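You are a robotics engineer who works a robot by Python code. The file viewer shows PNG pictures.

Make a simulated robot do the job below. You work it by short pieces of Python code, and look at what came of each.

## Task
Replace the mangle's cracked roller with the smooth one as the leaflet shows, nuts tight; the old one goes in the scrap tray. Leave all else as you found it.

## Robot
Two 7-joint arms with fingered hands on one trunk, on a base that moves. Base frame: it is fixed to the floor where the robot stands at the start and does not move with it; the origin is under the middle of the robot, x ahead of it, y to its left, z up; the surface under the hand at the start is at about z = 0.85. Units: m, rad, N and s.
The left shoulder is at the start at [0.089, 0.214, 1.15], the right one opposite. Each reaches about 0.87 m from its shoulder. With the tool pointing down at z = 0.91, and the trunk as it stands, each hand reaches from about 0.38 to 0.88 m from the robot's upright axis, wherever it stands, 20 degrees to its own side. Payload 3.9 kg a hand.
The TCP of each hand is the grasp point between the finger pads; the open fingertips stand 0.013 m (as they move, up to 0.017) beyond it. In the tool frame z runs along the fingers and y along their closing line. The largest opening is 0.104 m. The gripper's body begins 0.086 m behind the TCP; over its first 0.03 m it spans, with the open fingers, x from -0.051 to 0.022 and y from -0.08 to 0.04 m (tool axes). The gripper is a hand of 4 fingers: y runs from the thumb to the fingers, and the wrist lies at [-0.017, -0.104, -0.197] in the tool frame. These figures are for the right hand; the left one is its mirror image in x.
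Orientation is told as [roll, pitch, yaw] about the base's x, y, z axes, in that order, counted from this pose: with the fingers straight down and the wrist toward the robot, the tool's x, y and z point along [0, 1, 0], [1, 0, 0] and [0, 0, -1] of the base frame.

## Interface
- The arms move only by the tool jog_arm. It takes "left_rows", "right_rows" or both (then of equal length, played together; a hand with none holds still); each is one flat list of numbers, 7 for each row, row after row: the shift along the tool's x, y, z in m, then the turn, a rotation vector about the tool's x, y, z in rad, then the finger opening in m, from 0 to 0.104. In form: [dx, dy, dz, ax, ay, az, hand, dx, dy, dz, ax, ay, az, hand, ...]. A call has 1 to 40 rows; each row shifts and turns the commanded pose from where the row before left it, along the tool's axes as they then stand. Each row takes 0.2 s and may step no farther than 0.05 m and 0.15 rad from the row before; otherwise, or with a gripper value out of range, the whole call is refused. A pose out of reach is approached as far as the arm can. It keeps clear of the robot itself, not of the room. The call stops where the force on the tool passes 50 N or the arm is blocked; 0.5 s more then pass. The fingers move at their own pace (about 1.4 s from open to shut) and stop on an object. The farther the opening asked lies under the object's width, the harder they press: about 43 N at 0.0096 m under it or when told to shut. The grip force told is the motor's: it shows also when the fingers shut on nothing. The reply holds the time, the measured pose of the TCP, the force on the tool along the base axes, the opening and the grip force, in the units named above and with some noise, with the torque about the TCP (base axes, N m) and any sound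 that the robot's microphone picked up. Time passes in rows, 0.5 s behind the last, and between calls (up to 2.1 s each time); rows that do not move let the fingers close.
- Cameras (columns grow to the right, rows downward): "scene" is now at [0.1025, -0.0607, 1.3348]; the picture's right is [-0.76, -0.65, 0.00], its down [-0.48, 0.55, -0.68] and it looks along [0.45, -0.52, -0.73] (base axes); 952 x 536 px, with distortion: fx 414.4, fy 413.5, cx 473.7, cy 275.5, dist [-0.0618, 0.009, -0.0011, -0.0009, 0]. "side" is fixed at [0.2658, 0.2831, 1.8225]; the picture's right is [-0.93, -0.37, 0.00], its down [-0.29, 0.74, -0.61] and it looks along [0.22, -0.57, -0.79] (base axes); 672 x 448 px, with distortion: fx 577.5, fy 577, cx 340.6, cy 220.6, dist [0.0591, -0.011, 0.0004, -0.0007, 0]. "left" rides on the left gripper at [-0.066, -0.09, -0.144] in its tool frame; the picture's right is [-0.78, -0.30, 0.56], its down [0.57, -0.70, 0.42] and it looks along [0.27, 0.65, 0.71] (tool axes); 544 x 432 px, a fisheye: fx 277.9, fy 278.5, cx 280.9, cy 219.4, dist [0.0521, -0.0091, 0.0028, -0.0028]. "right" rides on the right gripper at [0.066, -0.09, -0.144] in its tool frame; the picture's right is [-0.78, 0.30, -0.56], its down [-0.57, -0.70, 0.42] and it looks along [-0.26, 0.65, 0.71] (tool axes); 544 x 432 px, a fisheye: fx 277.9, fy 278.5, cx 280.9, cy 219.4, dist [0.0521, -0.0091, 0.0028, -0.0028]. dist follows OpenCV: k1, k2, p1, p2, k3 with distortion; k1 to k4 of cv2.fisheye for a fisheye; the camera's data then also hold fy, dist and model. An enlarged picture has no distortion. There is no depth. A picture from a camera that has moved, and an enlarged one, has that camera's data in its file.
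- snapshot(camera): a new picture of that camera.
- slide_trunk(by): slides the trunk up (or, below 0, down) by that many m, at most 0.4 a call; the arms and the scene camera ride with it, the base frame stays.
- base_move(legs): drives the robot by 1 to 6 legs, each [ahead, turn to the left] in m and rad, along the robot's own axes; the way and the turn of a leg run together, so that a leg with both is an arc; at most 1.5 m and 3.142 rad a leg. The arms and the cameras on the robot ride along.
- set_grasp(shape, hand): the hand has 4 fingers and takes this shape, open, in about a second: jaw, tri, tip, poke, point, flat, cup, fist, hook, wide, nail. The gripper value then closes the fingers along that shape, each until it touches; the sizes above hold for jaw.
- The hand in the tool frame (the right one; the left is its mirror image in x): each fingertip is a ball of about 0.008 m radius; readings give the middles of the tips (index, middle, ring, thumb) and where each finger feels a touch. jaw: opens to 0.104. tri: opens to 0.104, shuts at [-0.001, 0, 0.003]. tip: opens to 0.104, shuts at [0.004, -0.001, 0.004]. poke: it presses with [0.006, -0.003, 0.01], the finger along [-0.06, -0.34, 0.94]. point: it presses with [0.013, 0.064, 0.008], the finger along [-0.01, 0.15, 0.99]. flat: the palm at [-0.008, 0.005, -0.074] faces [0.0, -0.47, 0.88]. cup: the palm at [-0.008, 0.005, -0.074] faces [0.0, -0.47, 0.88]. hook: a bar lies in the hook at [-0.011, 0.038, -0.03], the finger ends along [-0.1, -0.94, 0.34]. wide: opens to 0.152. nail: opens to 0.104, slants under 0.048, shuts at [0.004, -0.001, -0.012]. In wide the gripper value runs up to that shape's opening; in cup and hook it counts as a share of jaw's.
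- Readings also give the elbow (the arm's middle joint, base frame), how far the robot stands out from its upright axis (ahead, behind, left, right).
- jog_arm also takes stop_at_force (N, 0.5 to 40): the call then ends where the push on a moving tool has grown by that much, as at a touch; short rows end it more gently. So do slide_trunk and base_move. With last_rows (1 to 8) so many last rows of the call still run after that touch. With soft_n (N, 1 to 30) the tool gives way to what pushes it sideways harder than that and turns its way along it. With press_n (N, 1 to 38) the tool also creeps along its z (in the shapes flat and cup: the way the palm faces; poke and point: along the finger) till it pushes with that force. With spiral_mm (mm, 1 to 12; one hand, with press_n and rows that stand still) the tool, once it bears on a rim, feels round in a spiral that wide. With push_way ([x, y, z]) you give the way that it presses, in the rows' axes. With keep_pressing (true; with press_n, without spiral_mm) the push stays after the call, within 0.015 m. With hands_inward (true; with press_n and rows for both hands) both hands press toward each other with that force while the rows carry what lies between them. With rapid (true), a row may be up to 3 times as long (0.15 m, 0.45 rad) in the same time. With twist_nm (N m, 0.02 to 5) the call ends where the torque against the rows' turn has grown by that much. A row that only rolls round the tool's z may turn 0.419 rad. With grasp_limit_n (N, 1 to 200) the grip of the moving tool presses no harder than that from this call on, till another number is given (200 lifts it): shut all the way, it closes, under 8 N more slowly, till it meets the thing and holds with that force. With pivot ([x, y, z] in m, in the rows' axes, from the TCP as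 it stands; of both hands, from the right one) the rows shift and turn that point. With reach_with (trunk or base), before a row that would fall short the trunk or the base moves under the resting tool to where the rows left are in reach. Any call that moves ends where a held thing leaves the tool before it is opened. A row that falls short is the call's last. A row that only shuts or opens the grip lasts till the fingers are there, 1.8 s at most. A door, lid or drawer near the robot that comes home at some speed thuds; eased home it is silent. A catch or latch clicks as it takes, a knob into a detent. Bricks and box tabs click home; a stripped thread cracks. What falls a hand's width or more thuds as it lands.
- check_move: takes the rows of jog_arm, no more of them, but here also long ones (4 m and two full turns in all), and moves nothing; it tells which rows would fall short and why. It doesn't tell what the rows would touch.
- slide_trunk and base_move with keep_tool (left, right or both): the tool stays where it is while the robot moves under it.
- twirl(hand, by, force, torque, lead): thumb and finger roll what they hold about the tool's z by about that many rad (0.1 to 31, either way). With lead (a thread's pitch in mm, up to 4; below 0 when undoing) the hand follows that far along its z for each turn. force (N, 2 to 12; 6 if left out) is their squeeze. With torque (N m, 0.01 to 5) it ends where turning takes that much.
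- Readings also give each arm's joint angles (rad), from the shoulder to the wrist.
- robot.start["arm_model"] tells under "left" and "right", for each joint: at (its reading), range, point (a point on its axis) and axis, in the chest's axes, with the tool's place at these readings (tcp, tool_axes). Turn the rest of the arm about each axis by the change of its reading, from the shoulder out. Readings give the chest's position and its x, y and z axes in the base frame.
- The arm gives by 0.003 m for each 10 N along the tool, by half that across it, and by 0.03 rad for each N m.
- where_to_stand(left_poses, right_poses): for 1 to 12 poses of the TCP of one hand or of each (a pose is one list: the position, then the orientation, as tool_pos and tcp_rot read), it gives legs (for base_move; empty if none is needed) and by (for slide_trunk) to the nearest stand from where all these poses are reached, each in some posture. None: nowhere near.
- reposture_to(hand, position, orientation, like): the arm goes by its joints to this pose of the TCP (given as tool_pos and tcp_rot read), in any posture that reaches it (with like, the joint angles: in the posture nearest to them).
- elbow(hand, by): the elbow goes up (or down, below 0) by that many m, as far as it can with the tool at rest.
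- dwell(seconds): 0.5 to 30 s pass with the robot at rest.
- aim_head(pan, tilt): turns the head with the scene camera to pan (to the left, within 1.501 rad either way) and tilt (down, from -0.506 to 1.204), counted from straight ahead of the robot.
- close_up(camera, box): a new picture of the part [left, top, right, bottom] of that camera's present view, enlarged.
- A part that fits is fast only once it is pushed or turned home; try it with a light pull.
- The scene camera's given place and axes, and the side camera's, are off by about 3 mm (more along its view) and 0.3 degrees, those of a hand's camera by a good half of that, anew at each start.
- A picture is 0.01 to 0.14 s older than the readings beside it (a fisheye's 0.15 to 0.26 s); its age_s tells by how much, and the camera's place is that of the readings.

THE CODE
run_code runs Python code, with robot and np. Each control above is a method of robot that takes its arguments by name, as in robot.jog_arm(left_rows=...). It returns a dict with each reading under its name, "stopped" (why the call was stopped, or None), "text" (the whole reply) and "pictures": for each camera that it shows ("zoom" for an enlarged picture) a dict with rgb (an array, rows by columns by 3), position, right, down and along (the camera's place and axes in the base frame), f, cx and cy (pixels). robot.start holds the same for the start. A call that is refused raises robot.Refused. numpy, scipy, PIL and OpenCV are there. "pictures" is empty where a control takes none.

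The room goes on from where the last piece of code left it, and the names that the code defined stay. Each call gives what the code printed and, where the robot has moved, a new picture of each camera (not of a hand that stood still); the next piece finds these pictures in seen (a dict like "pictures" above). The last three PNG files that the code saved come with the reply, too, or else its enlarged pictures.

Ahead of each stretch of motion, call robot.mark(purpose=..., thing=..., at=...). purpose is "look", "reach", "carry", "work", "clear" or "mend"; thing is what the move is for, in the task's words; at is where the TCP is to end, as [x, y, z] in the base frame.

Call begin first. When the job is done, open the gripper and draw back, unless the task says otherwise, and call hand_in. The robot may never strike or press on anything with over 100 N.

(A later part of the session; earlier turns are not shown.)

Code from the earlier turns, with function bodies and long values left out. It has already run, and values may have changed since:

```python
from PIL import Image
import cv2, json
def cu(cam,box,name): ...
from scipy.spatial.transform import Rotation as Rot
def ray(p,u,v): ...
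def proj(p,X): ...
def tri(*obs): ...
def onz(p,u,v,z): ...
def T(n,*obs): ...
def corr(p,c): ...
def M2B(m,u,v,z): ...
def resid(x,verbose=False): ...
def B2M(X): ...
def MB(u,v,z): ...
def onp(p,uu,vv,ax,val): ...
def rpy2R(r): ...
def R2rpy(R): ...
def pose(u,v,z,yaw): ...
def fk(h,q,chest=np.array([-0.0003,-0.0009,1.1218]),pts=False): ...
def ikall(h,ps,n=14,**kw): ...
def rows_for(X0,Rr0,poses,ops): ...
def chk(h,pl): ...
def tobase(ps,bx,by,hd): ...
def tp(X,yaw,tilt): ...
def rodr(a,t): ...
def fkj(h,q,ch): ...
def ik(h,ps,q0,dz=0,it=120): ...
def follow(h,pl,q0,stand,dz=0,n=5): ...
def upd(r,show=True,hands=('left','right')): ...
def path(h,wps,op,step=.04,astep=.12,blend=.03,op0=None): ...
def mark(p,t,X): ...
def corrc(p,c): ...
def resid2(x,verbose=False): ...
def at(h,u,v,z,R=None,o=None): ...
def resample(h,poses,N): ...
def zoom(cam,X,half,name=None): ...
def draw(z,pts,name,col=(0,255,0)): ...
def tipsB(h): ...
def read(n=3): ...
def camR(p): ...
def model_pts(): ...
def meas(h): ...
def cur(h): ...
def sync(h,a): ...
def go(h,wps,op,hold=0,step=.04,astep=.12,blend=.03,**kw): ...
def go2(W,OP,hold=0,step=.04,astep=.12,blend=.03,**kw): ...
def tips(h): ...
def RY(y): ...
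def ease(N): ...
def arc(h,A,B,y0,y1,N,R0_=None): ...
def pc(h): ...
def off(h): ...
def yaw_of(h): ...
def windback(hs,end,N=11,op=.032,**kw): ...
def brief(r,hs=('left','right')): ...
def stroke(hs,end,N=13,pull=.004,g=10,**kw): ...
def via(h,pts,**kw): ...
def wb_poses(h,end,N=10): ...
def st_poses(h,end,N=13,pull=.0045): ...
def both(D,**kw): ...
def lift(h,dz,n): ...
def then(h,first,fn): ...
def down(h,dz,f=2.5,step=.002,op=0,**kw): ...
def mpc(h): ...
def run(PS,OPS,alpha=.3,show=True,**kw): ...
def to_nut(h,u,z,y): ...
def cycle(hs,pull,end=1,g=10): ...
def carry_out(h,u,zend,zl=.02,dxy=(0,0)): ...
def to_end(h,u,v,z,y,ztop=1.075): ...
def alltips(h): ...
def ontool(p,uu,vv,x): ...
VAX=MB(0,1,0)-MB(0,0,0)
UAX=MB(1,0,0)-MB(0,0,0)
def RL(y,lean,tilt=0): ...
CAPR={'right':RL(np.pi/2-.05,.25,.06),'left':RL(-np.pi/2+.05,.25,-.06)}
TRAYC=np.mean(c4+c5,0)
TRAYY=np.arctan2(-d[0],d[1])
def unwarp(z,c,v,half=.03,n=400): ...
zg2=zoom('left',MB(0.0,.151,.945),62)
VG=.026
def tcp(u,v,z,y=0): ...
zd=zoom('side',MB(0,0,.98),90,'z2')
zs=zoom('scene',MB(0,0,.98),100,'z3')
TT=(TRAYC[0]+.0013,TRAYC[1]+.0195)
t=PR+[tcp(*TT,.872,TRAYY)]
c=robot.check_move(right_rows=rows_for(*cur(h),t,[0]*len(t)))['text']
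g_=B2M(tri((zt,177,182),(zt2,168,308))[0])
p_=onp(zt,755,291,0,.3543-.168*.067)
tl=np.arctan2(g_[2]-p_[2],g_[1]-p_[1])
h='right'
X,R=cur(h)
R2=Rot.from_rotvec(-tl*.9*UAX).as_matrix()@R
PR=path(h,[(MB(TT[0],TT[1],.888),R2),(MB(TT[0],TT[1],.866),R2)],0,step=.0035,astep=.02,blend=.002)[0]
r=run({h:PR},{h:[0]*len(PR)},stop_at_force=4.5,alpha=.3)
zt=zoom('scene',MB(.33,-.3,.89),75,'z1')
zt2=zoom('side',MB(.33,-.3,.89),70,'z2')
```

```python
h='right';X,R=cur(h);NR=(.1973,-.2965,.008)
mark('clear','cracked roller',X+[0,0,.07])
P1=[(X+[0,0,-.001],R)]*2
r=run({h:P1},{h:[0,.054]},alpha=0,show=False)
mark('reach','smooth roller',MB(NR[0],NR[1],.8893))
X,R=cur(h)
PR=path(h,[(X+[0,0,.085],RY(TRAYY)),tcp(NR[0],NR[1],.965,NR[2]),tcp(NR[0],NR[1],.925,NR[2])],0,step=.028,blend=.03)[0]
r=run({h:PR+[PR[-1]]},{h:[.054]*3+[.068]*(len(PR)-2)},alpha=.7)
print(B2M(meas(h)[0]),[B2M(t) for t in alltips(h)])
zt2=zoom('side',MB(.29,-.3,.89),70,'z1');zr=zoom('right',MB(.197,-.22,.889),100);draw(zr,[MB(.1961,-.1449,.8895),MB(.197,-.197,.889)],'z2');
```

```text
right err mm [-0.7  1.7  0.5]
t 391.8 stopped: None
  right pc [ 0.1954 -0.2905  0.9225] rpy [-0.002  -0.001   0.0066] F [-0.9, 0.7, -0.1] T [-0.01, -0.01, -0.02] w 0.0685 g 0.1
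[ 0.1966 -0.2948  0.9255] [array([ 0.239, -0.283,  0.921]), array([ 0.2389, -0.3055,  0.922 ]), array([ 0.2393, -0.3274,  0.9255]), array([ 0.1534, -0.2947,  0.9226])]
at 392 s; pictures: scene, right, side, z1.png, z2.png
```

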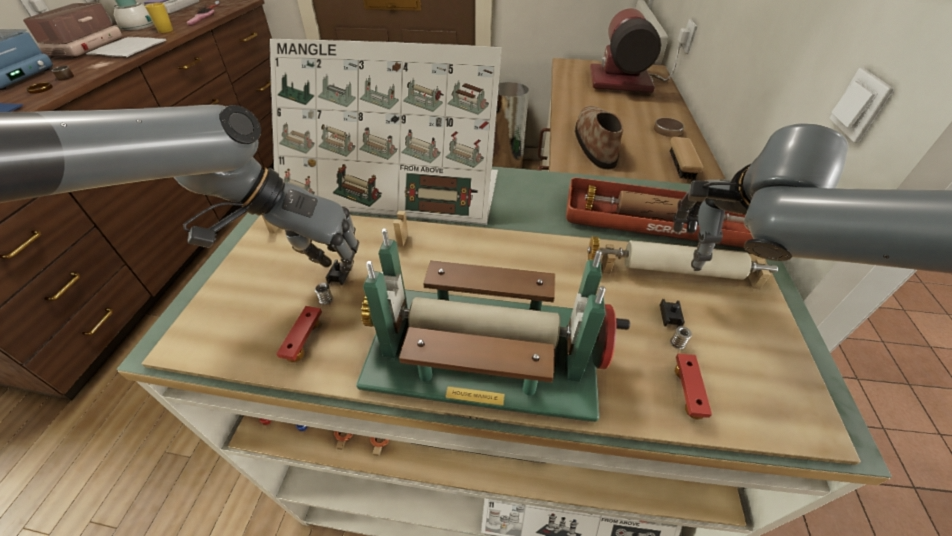

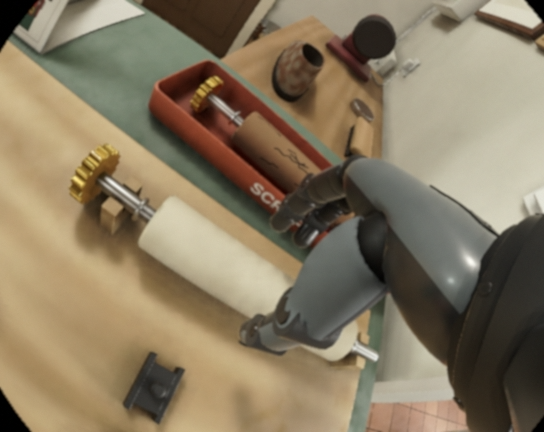

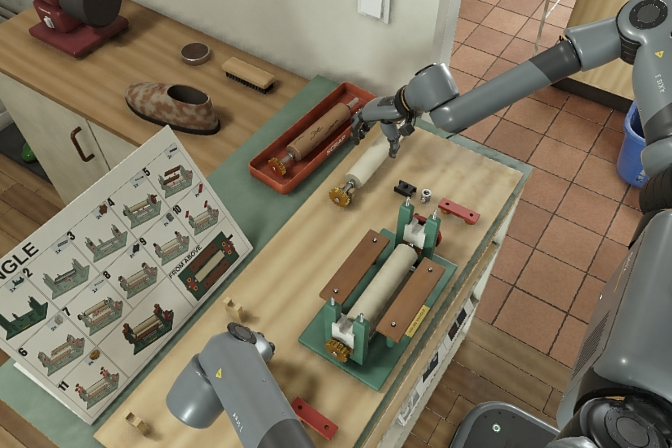

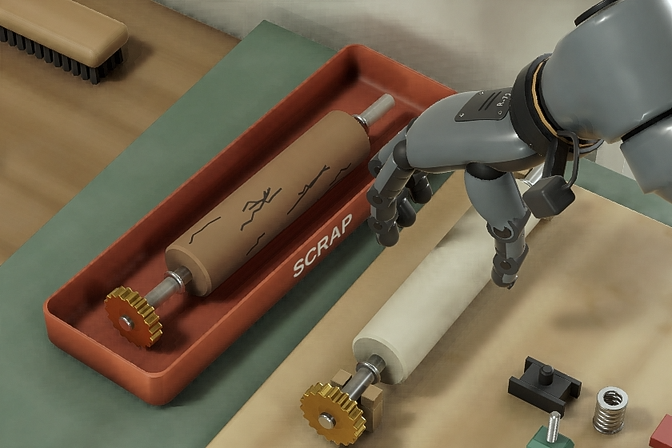

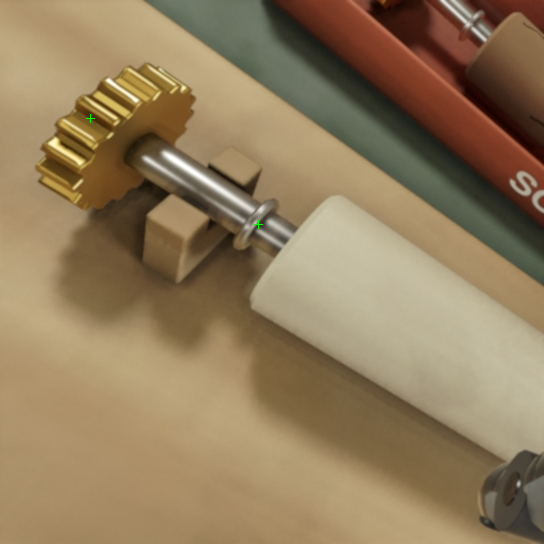

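```python
h='right'
PR=path(h,[tcp(NR[0],NR[1],.8895,NR[2])],0,step=.011)[0]
r=run({h:PR+[PR[-1]]},{h:[.068]*len(PR)+[0]},alpha=0,grasp_limit_n=32)
print(B2M(meas(h)[0]),[B2M(t) for t in alltips(h)],r.get('right_touch'))
NEWPICK=meas(h)
mark('carry','smooth roller',MB(0,.005,.968))
r=run({h:lift(h,.03,4)+lift(h,.03,1)*2},{h:[0]*6},stop_at_force=15,alpha=0)
print(B2M(meas(h)[0]),r.get('right_touch'))
zt=zoom('scene',MB(.197,-.3,.91),70,'z1');zt2=zoom('side',MB(.197,-.3,.91),62,'z2')
```

```text
right err mm [-0.4  0.6  0.1]
t 395.1 stopped: None
  right pc [ 0.1956 -0.2916  0.8866] rpy [-0.002  -0.001   0.0086] F [0.9, -0.4, -0.1] T [-0.03, -0.01, -0.04] w 0.0335 g 31.8
[ 0.1969 -0.2959  0.8896] [array([ 0.2227, -0.2864,  0.8863]), array([ 0.2236, -0.3062,  0.8858]), array([ 0.224 , -0.3271,  0.889 ]), array([ 0.1698, -0.2962,  0.8871])] [[0.01, 0.0215, 0.004], [-0.0114, 0.0217, 0.005], [-0.0319, 0.0212, 0.0], [0.0007, -0.0209, 0.0032]]
right err mm [-0.2 -1.4  0.8]
t 397.0 stopped: None
  right pc [ 0.1959 -0.2936  0.9173] rpy [-0.002  -0.001   0.0066] F [0.25, 0.53, -4.77] T [-0.01, 0.01, -0.03] w 0.0318 g 31.9
[ 0.1971 -0.2979  0.9203] [[0.0091, 0.0222, 0.0038], [-0.0111, 0.0206, 0.003], [-0.0319, 0.0213, 0.0005], [-0.0002, -0.0223, 0.0036]]
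at 397 s; pictures: scene, right, side, z1.png, z2.png
```

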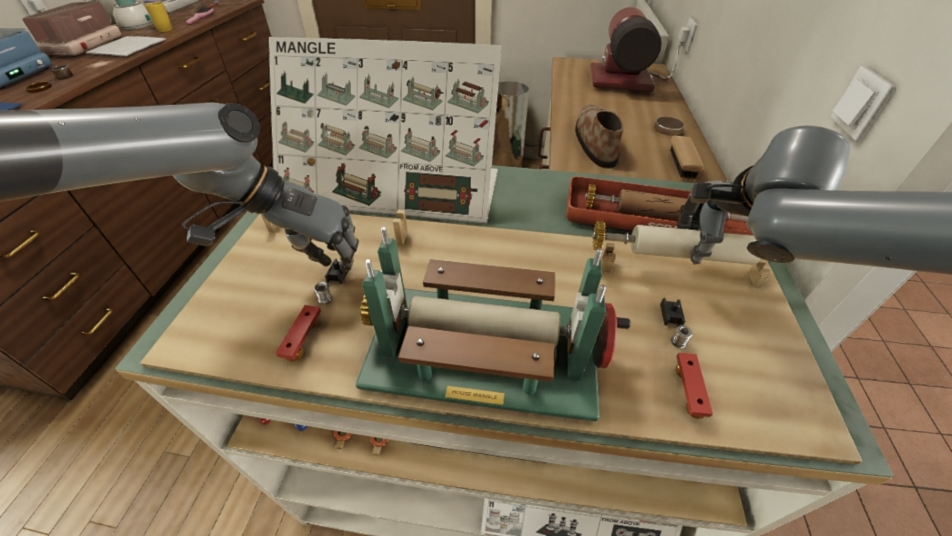

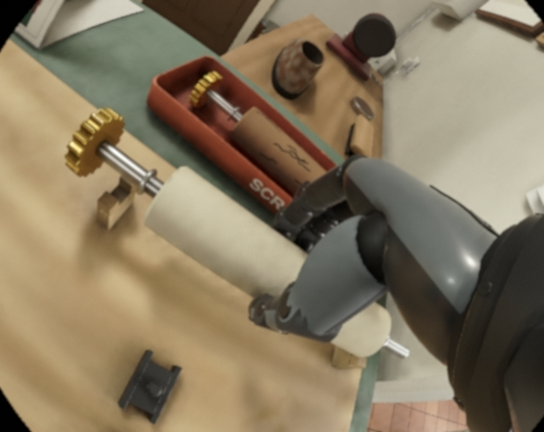

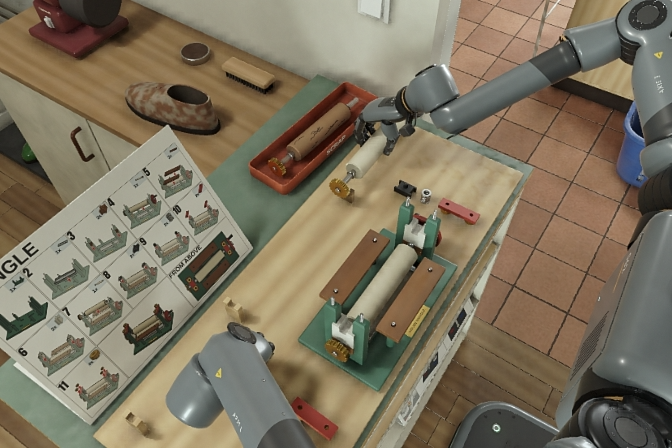

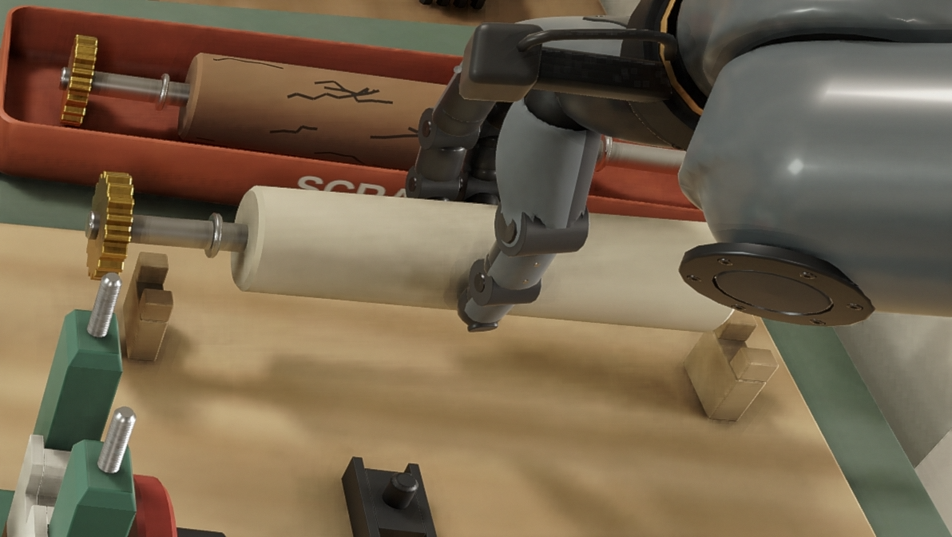

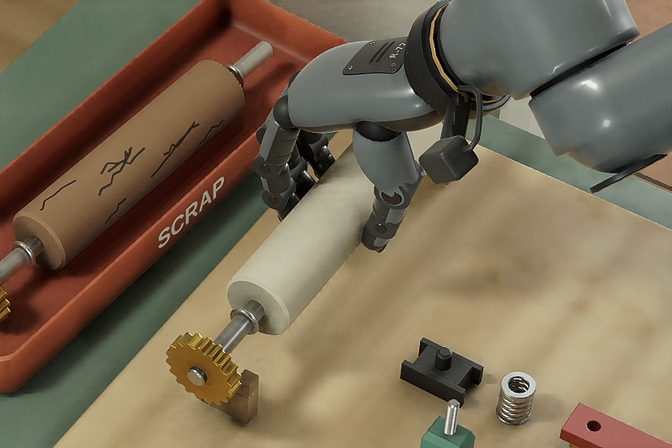

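```python
h='right';sync(h,.5)
PR=path(h,[tcp(.19,-.27,1.03,.004),tcp(.13,-.1,1.095,0),tcp(0,.0056,1.095,0),tcp(0,.0056,1.045,0)],0,step=.028,blend=.04)[0]
PR=then(h,PR,lambda:lift(h,-.001,1))
t=PR+[tcp(0,.0056,.965)]
c=robot.check_move(right_rows=rows_for(*cur(h),t,[0]*len(t)))['text'];print(c,len(PR))
if c.startswith('every'):
    r=run({h:PR},{h:[0]*len(PR)},alpha=.7)
    print(B2M(meas(h)[0]),r['right_joint angles'])
    zr=zoom('right',MB(0,.12,1.03),80,'z1');zd=zoom('side',MB(0,0,1.02),90,'z2');zr2=zoom('right',MB(0,-.125,1.03),45,'z3')
```

```text
every row is in reach
right fingertips at the last pose, as now bent (base frame): [[0.416, -0.233, 0.961], [0.413, -0.253, 0.961], [0.409, -0.273, 0.965], [0.363, -0.231, 0.962]] 21
right err mm [-0.   0.   0.3]
t 401.5 stopped: None
  right pc [-0.0012  0.0099  1.0413] rpy [ 0.002   0.001  -0.0004] F [-0.3, 0.6, -4.8] T [-0.06, -0.02, 0.04] w 0.0312 g 32.0
[-0.      0.0056  1.0443] [2.297, 0.932, -1.78, 2.325, 1.463, -1.204, 1.929]
at 402 s; pictures: scene, right, side, z1.png, z2.png, z3.png
```

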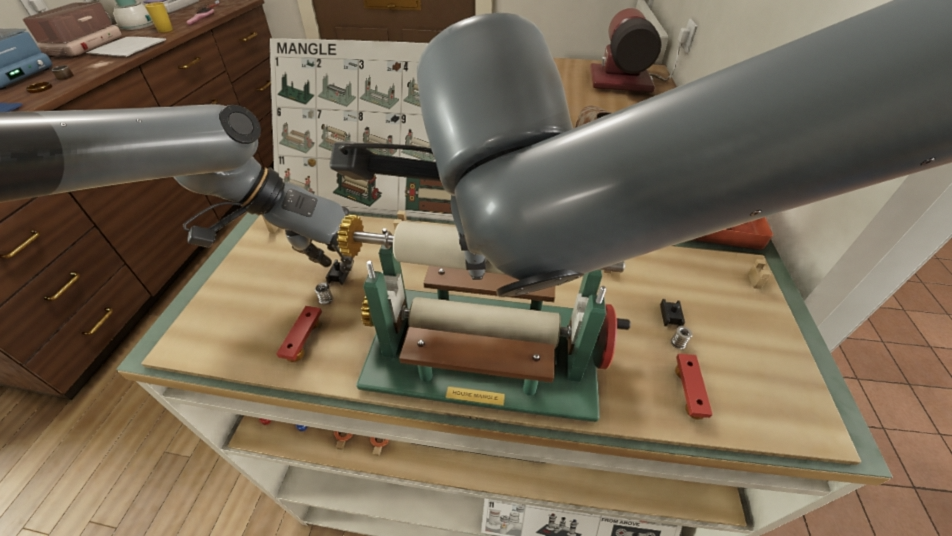

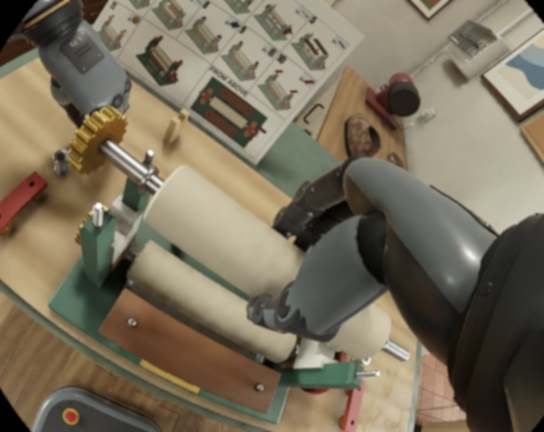

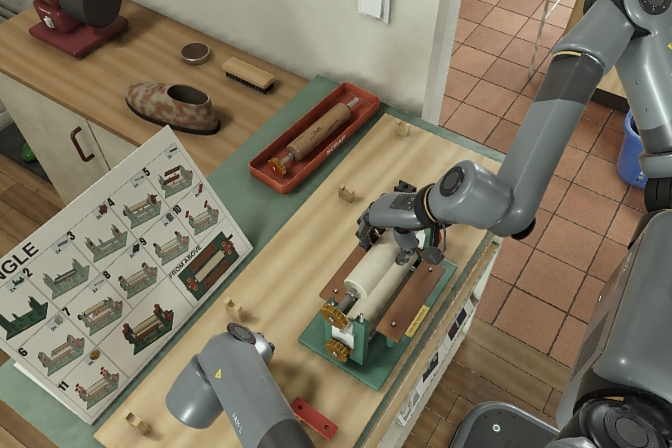

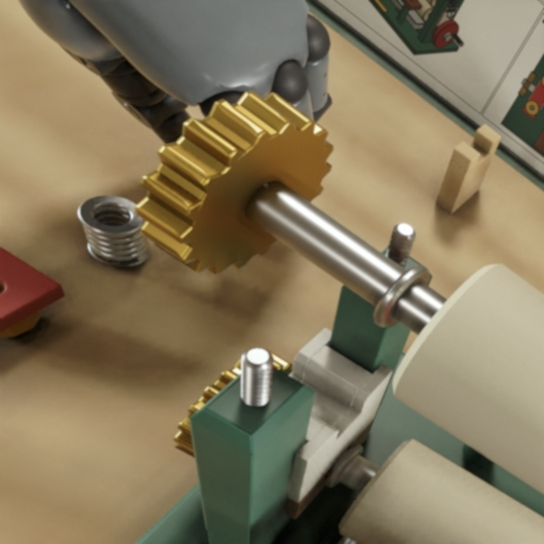

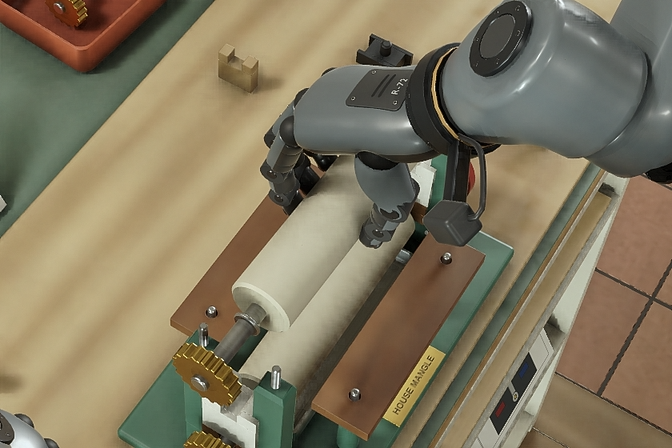

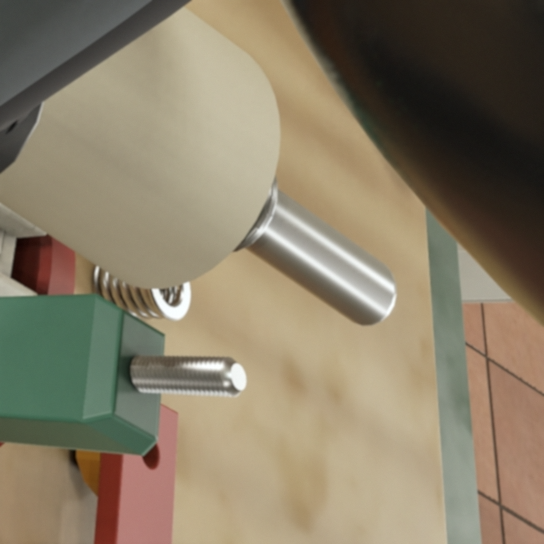

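```python
zsL=zoom('scene',MB(0,.13,1.03),30,'z1');zsR=zoom('scene',MB(0,-.13,1.03),30,'z2');zdL=zoom('side',MB(0,.13,1.03),25,'z3')
```

```text
at 402 s; pictures: z1.png, z2.png, z3.png
```

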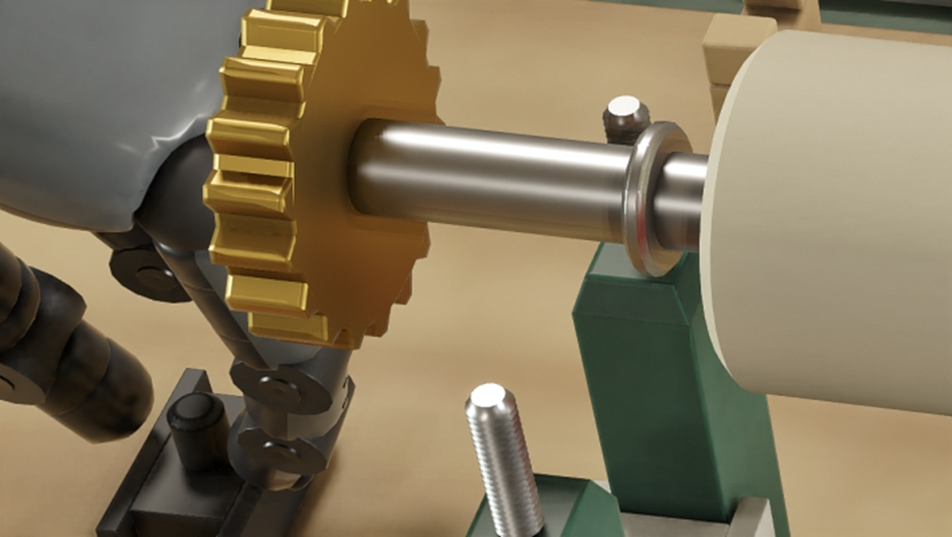

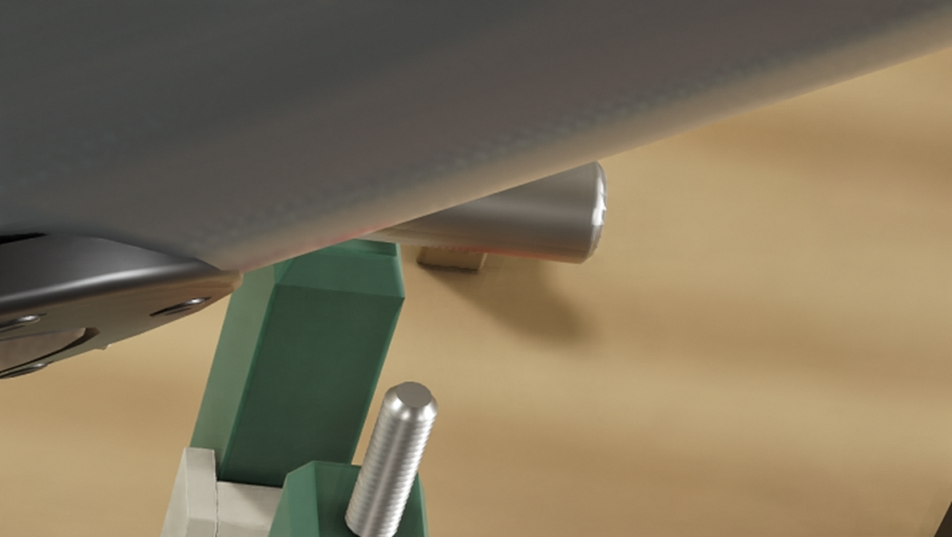

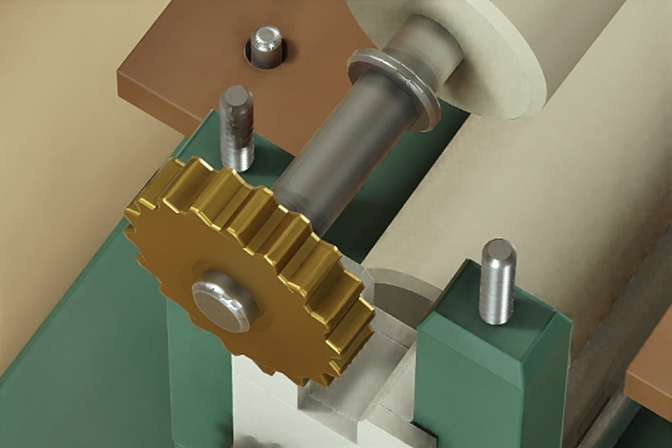

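```python
def tm(*o):
    X,e=tri(*o);return B2M(X),e
print('collar L',tm((zsL,657,199),(zdL,394,90),(zr,398,299)))
print('gear root',tm((zsL,371,166),(zr,268,207)))
print('stud L near',tm((zsL,488,395),(zdL,499,248),(zr,257,357)),'far',tm((zsL,623,104),(zdL,236,95),(zr,404,230)))
print('plain end',tm((zsR,598,212),(zr2,381,300)),'stud R near',tm((zsR,412,394),(zr2,238,376)))
print('gear end',onp(zdL,219,308,1,.156))
```

```text
collar L (array([0.0035, 0.1071, 1.0417]), [np.float64(0.3), np.float64(0.3), np.float64(0.5)])
gear root (array([0.0034, 0.1423, 1.0428]), [np.float64(0.8), np.float64(0.8)])
stud L near (array([-0.0261,  0.12  ,  1.0354]), [np.float64(0.1), np.float64(0.2), np.float64(0.3)]) far (array([0.0276, 0.1201, 1.0354]), [np.float64(0.3), np.float64(0.4), np.float64(0.7)])
plain end (array([-0.0056, -0.1394,  1.0474]), [np.float64(0.8), np.float64(0.8)]) stud R near (array([-0.0248, -0.1204,  1.0336]), [np.float64(0.1), np.float64(0.1)])
gear end [0.0071 0.156  1.0365]
at 402 s; pictures: none, as the robot has not moved
```

```python
for z,e,s in[(zr2,(381,300),(238,376)),(zsR,(598,212),(412,394))]:
    ps=proj(z,MB(-.0268,-.12,1.0358))[0];dlt=ps-np.array(s);print('stud px err',dlt)
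    print(onp(z,*(np.array(e)+dlt),1,-.1405),onp(z,*(np.array(e)+dlt),1,-.1385))
def sil(z,A,B,rad,ts):
    out=[]
    for t in ts:
        C=A+(B-A)*t;ax=(B-A)/np.linalg.norm(B-A);w=np.array(z['position'])-C;w-=ax*(w@ax);d=np.linalg.norm(w);w/=d;n=np.cross(ax,w)
        out+=[C+rad*(w*rad/d+s*n*np.sqrt(1-(rad/d)**2)) for s in(1,-1)]
    return out
zd=zoom('side',MB(0,.04,1.04),45)
A=MB(.003,.107,1.0418);B=MB(-.006,-.1405,1.047)
im=draw(zd,sil(zd,A,B,.0222,np.linspace(.08,.75,9)),None);zd_=dict(zd,rgb=im)
draw(zd_,sil(zd,A,MB(.001,-.1405,1.042),.0222,np.linspace(.12,.79,9)),'z1',(255,0,0))
zr=zoom('right',MB(0,-.02,1.04),150)
im=draw(zr,sil(zr,A,B,.0222,np.linspace(.08,.78,12))+sil(zr,A,B,.006,[.9,.95,1]),None)
draw(dict(zr,rgb=im),sil(zr,A,MB(.001,-.1405,1.042),.0222,np.linspace(.11,.76,12))+sil(zr,A,MB(.001,-.1405,1.042),.006,[.9,.95,1]),'z2',(255,0,0));
```

```text
stud px err [ 9.698 12.156]
[-0.0069 -0.1405  1.0492] [-0.0077 -0.1385  1.0505]
stud px err [1.4742 0.5208]
[-0.0029 -0.1405  1.0439] [-0.0088 -0.1385  1.0493]
at 402 s; pictures: z1.png, z2.png
```

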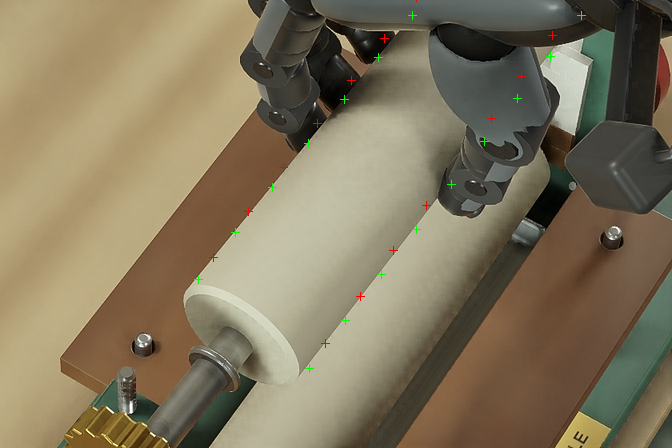

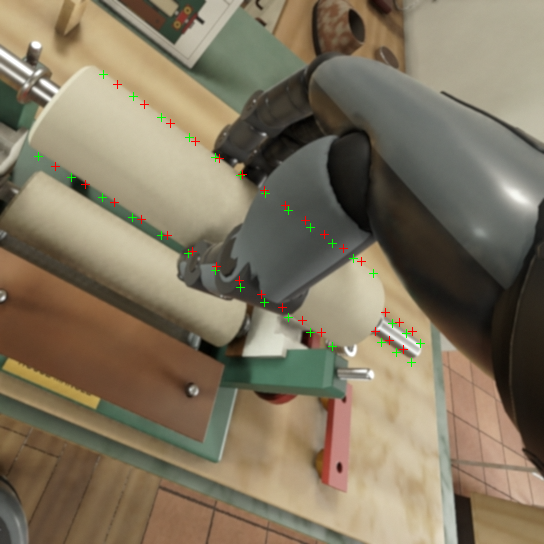

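```python
h='right';RR=Rot.from_rotvec(.014*UAX).as_matrix()@RY(.025)
PR=path(h,[(MB(0,.0038,1.025),RR),(MB(0,.0038,.99),RR)],0,step=.006,astep=.012,blend=.003)[0]
r=run({h:PR},{h:[0]*len(PR)},stop_at_force=5,alpha=.4)
print(B2M(meas(h)[0]))
zsL=zoom('scene',MB(0,.12,.985),30,'z1');zdL=zoom('side',MB(0,.13,.985),25,'z2');zr2=zoom('right',MB(0,-.12,.985),45,'z3')
zsR=zoom('scene',MB(0,-.125,.985),30);zr=zoom('right',MB(0,.11,.985),60)
```

```text
right err mm [-0.6  0.2 -1.2]
t 404.4 stopped: None
  right pc [-0.0019  0.0082  0.9858] rpy [0.008  0.002  0.0226] F [0.6, -0.2, -4.4] T [-0.01, 0.01, 0.0] w 0.031 g 32.2
[-0.0006  0.004   0.9888]
at 404 s; pictures: scene, right, side, z1.png, z2.png, z3.png
```

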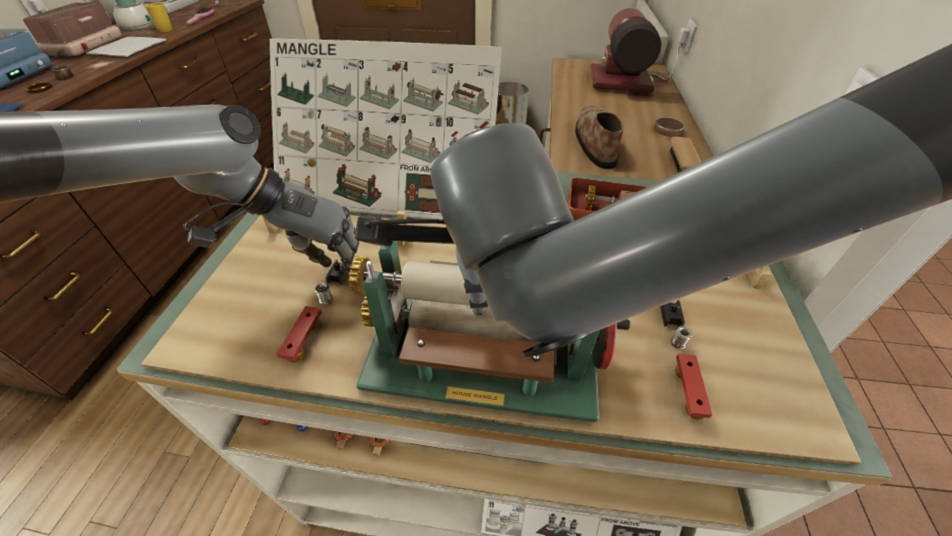

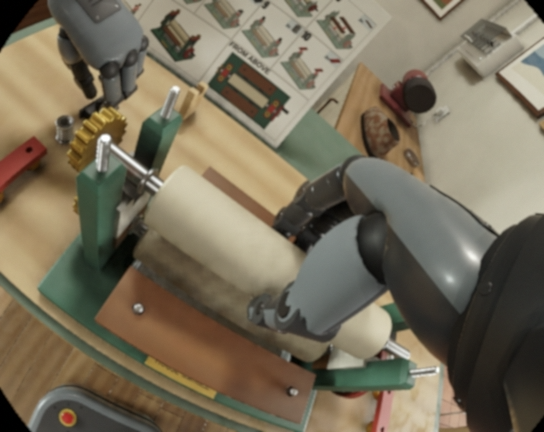

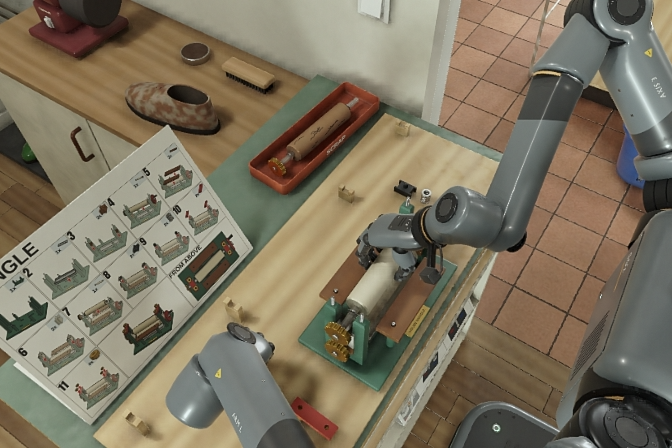

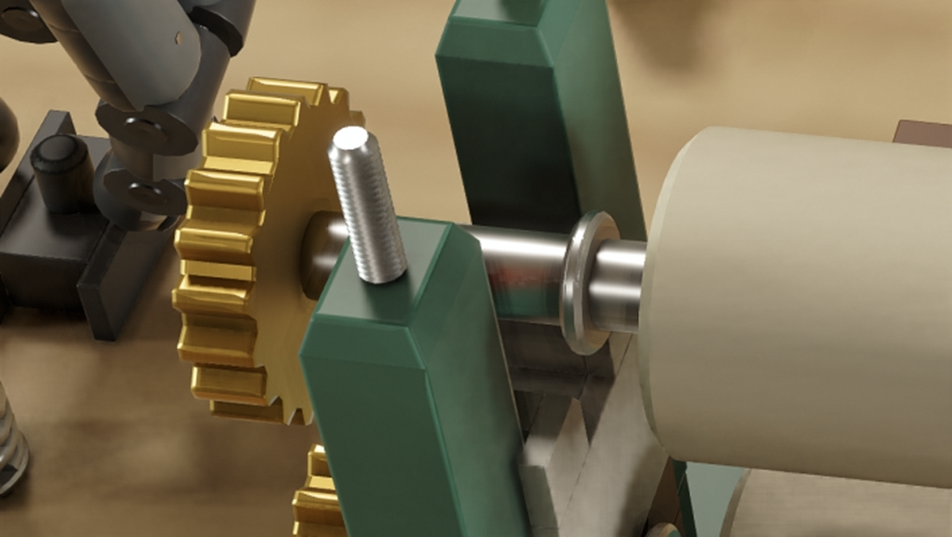

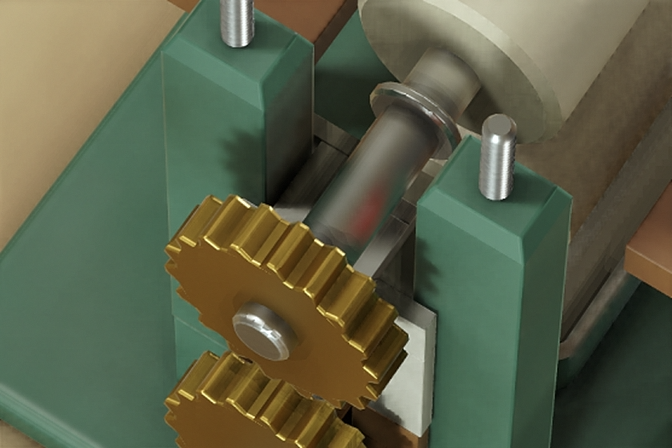

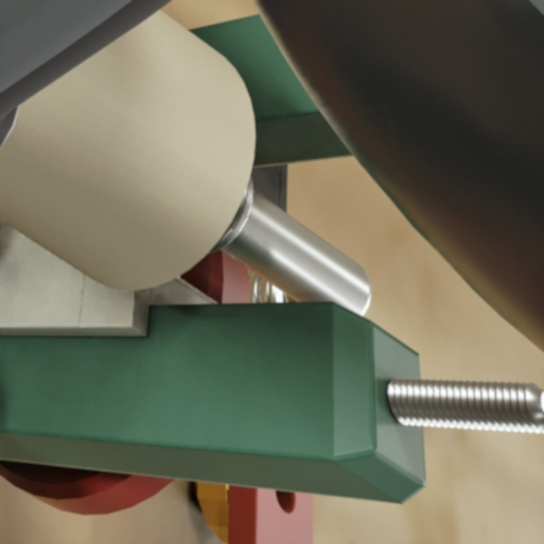

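```python
c_,e=tm((zsL,590,283),(zdL,414,121));s_,e2=tm((zsL,351,137),(zdL,498,124));print(c_,e,s_,e2)
dv=.1052-(c_[1]-(s_[1]-.12));du=-(c_[0]-(s_[0]+.027));print('du,dv',du,dv)
h='right';X,R=cur(h)
dv=float(np.clip(dv,-.002,.002));du=float(np.clip(du*.7,-.002,.002))
X1=X+UAX*du+VAX*dv
PR=[(X1+[0,0,-.003*(k+1)],R) for k in range(9)]
r=run({h:PR},{h:[0]*len(PR)},stop_at_force=6,alpha=0)
print(B2M(meas(h)[0]))
zsL=zoom('scene',MB(0,.12,.975),30,'z1');zdL=zoom('side',MB(0,.13,.975),25,'z2');zr2=zoom('right',MB(0,-.11,.975),45,'z3')
```

```text
[-0.0001  0.105   0.9863] [np.float64(0.1), np.float64(0.1)] [-0.0257  0.1199  1.035 ] [np.float64(0.0), np.float64(0.0)]
du,dv 0.0013921317812391476 9.709569712416932e-05
right err mm [ 0.5  0.2 -0.1]
t 406.9 stopped: stopped in row 9 (right hand): the force on the tool changed by as much as was asked; the commanded pose now lies on the row's line, as far along as the tool got
  right pc [-0.0001  0.0084  0.9633] rpy [ 0.013  -0.001   0.0216] F [0.4, 0.9, -3.5] T [0.02, -0.07, -0.01] w 0.031 g 31.7
[0.0012 0.0041 0.9662]
at 407 s; pictures: scene, right, side, z1.png, z2.png, z3.png
```

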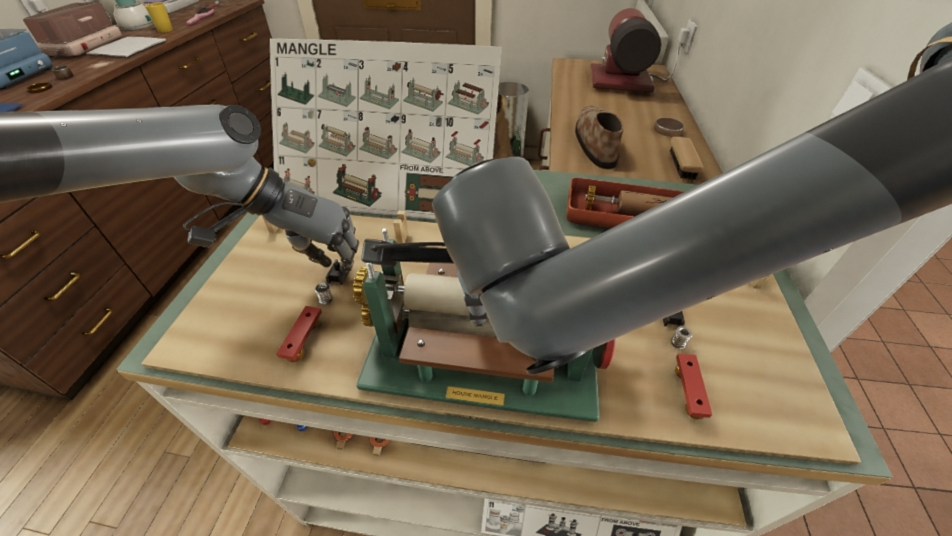

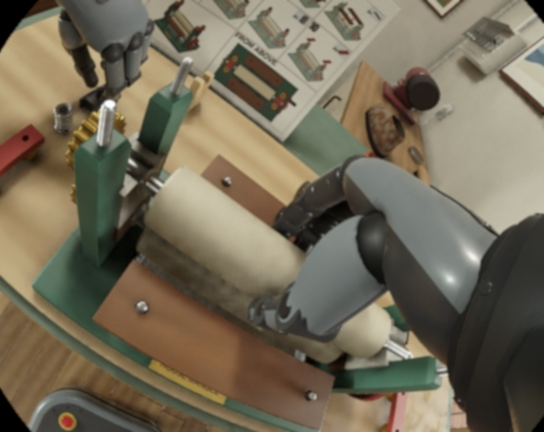

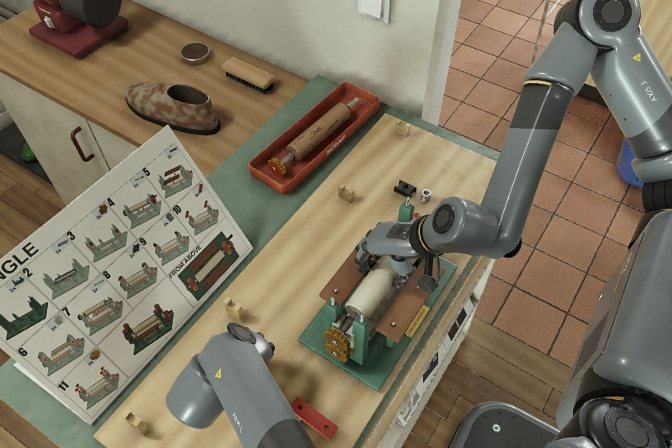

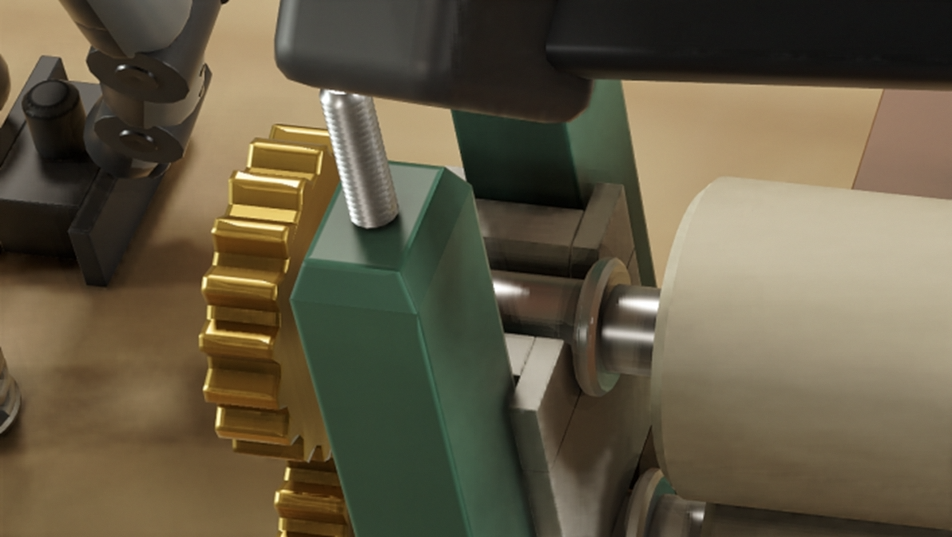

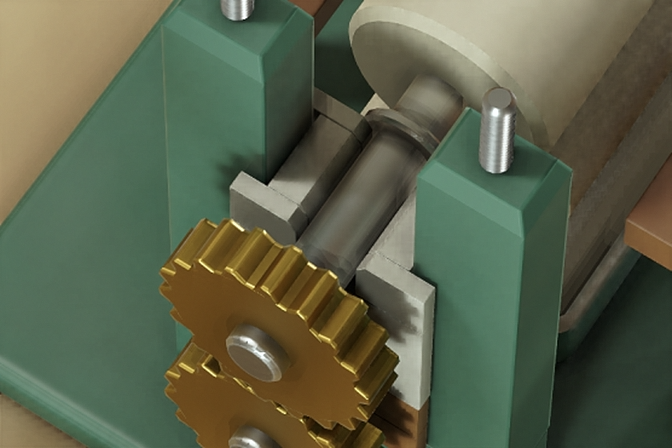

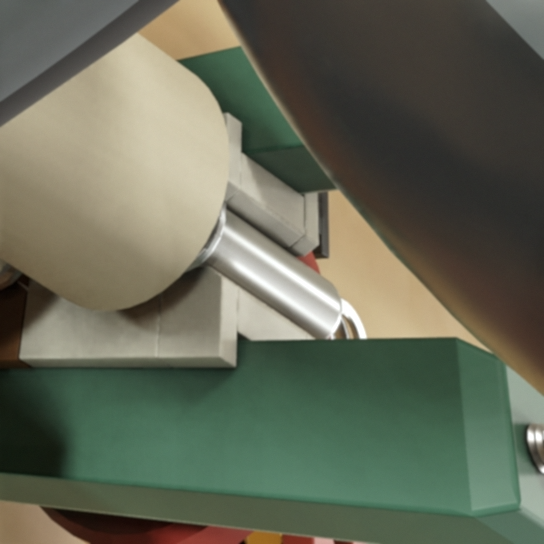

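```python
h='right';X,R=cur(h)
r=run({h:[(X+[0,0,-.0012],R),(X+[0,0,-.0024],R)]+[(X+[0,0,-.0024],R)]*2},{h:[0]*4},alpha=0)
print(B2M(meas(h)[0]))
mark('clear','smooth roller',MB(.06,-.2,1.09))
X,R=cur(h)
PR=then(h,[(X,R),(X+[0,0,.01],R)],lambda:path(h,[tcp(0,.003,1.085,.02),tcp(.06,-.21,1.095,.75),(at(h,.095,-.267,.99,R=CAPR[h]))],0,step=.04,astep=.13,blend=.04)[0])
c=robot.check_move(right_rows=rows_for(*cur(h),PR,[.06]*len(PR)))['text'];print(c,len(PR))
r=run({h:PR},{h:[.062]*len(PR)},alpha=.5)
r=upd(robot.set_grasp(shape='tip',hand='right'),False)
zsL=zoom('scene',MB(0,.12,.975),30,'z1');zsR=zoom('scene',MB(0,-.12,.975),30,'z2');zg3=zoom('left',MB(0.0,.151,.945),62)
ims=[unwarp(zg2,(0,.945),.1495,.055,500),unwarp(zg3,(0,.945),.1495,.055,500)]
for im in ims: cv2.line(im,(250,0),(250,500),(0,255,0),1);cv2.line(im,(0,150),(500,150),(0,255,0),1)
Image.fromarray(np.hstack(ims)).save('z3.png')
```

```text
right err mm [0.4 0.3 2.1]
t 407.7 stopped: None
  right pc [-0.0002  0.0085  0.9631] rpy [ 0.013  -0.001   0.0216] F [0.51, -0.26, 0.67] T [0.02, 0.03, -0.04] w 0.031 g 31.9
[0.0011 0.0042 0.966 ]
every row is in reach
right fingertips at the last pose, as now bent (base frame): [[0.428, -0.495, 0.991], [0.447, -0.5, 0.996], [0.465, -0.506, 1.005], [0.423, -0.549, 0.99]] 18
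right err mm [ 0.9 -0.1  2. ]
t 414.2 stopped: None
  right pc [ 0.0959 -0.2671  0.992 ] rpy [-0.247  -0.074   1.5276] F [0.3, 0.5, -1.0] T [0.02, 0.0, -0.02] w 0.0628 g 0.0
at 415 s; pictures: scene, right, side, z1.png, z2.png, z3.png
```

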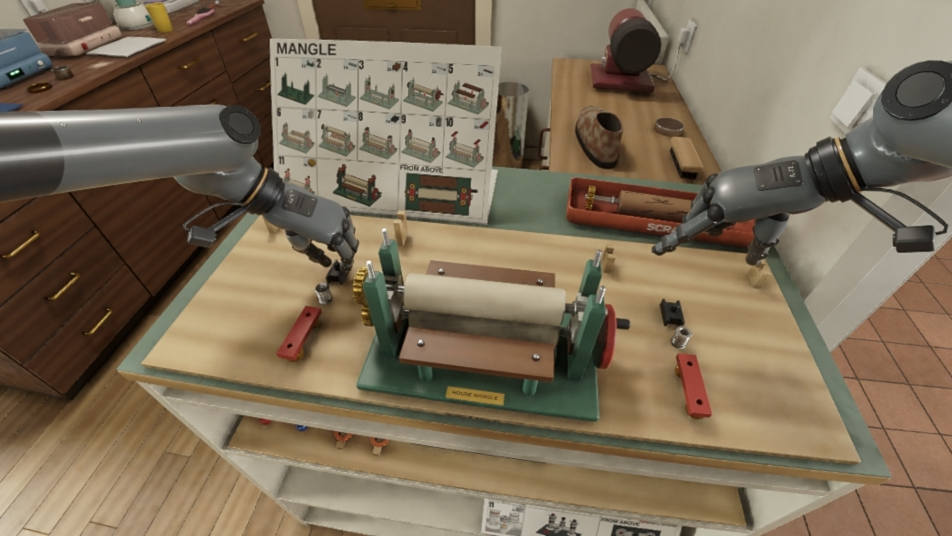

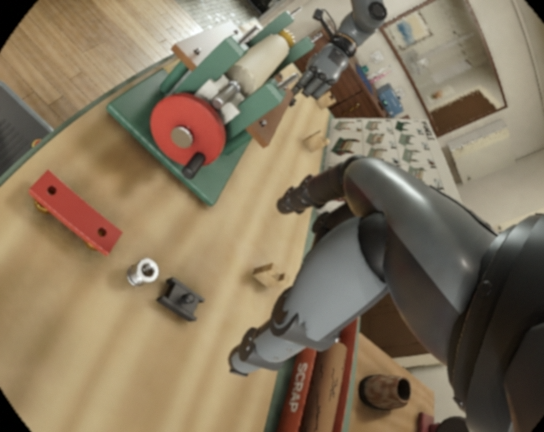

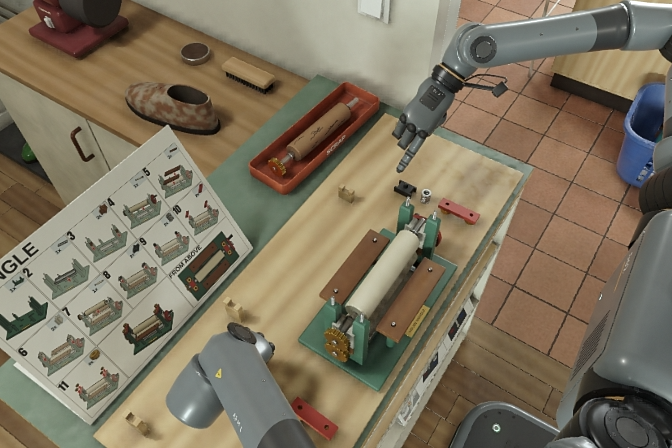

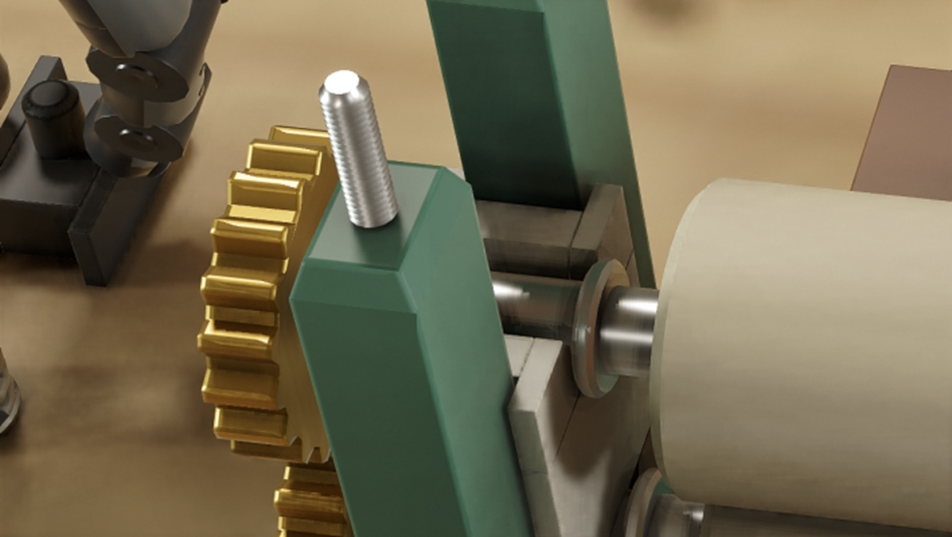

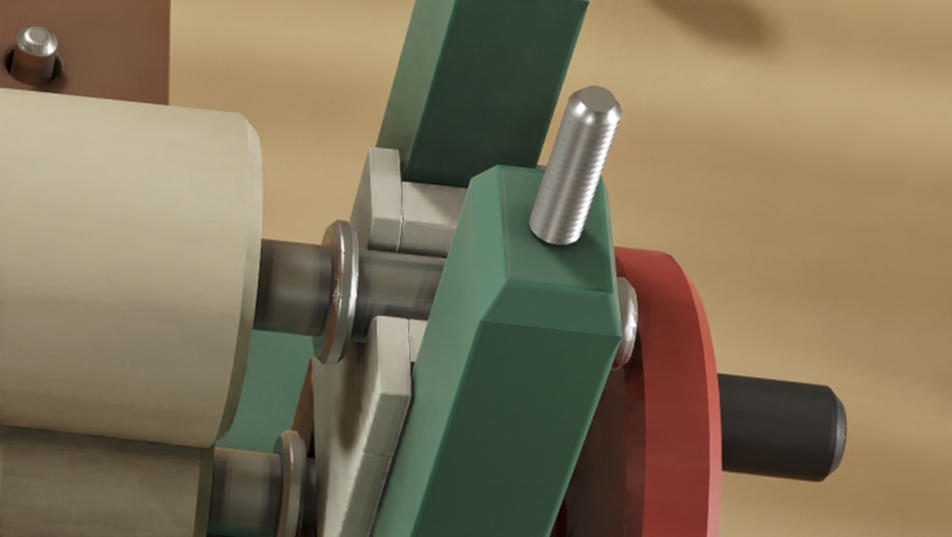

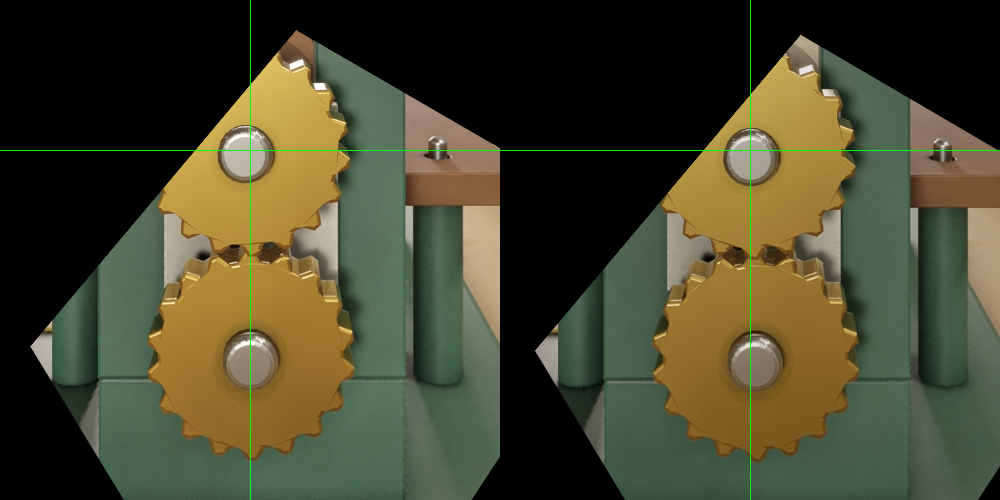

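```python
zcl=zoom('scene',MB(.108,.25,.875),26,'z1');zcr=zoom('scene',MB(.1,-.267,.875),26,'z2');zl=zoom('left',MB(.105,.25,.875),45,'z3')
sync('right',.5);print([B2M(t) for t in alltips('left')],mpc('left'),pc('left'))
```

```text
[array([0.1061, 0.2341, 0.8823]), array([0.1119, 0.2535, 0.9344]), array([0.1282, 0.2587, 0.9471]), array([0.1123, 0.2667, 0.8837])] [0.109  0.2514 0.8839] [0.1085 0.2504 0.8841]
at 415 s; pictures: z1.png, z2.png, z3.png
```

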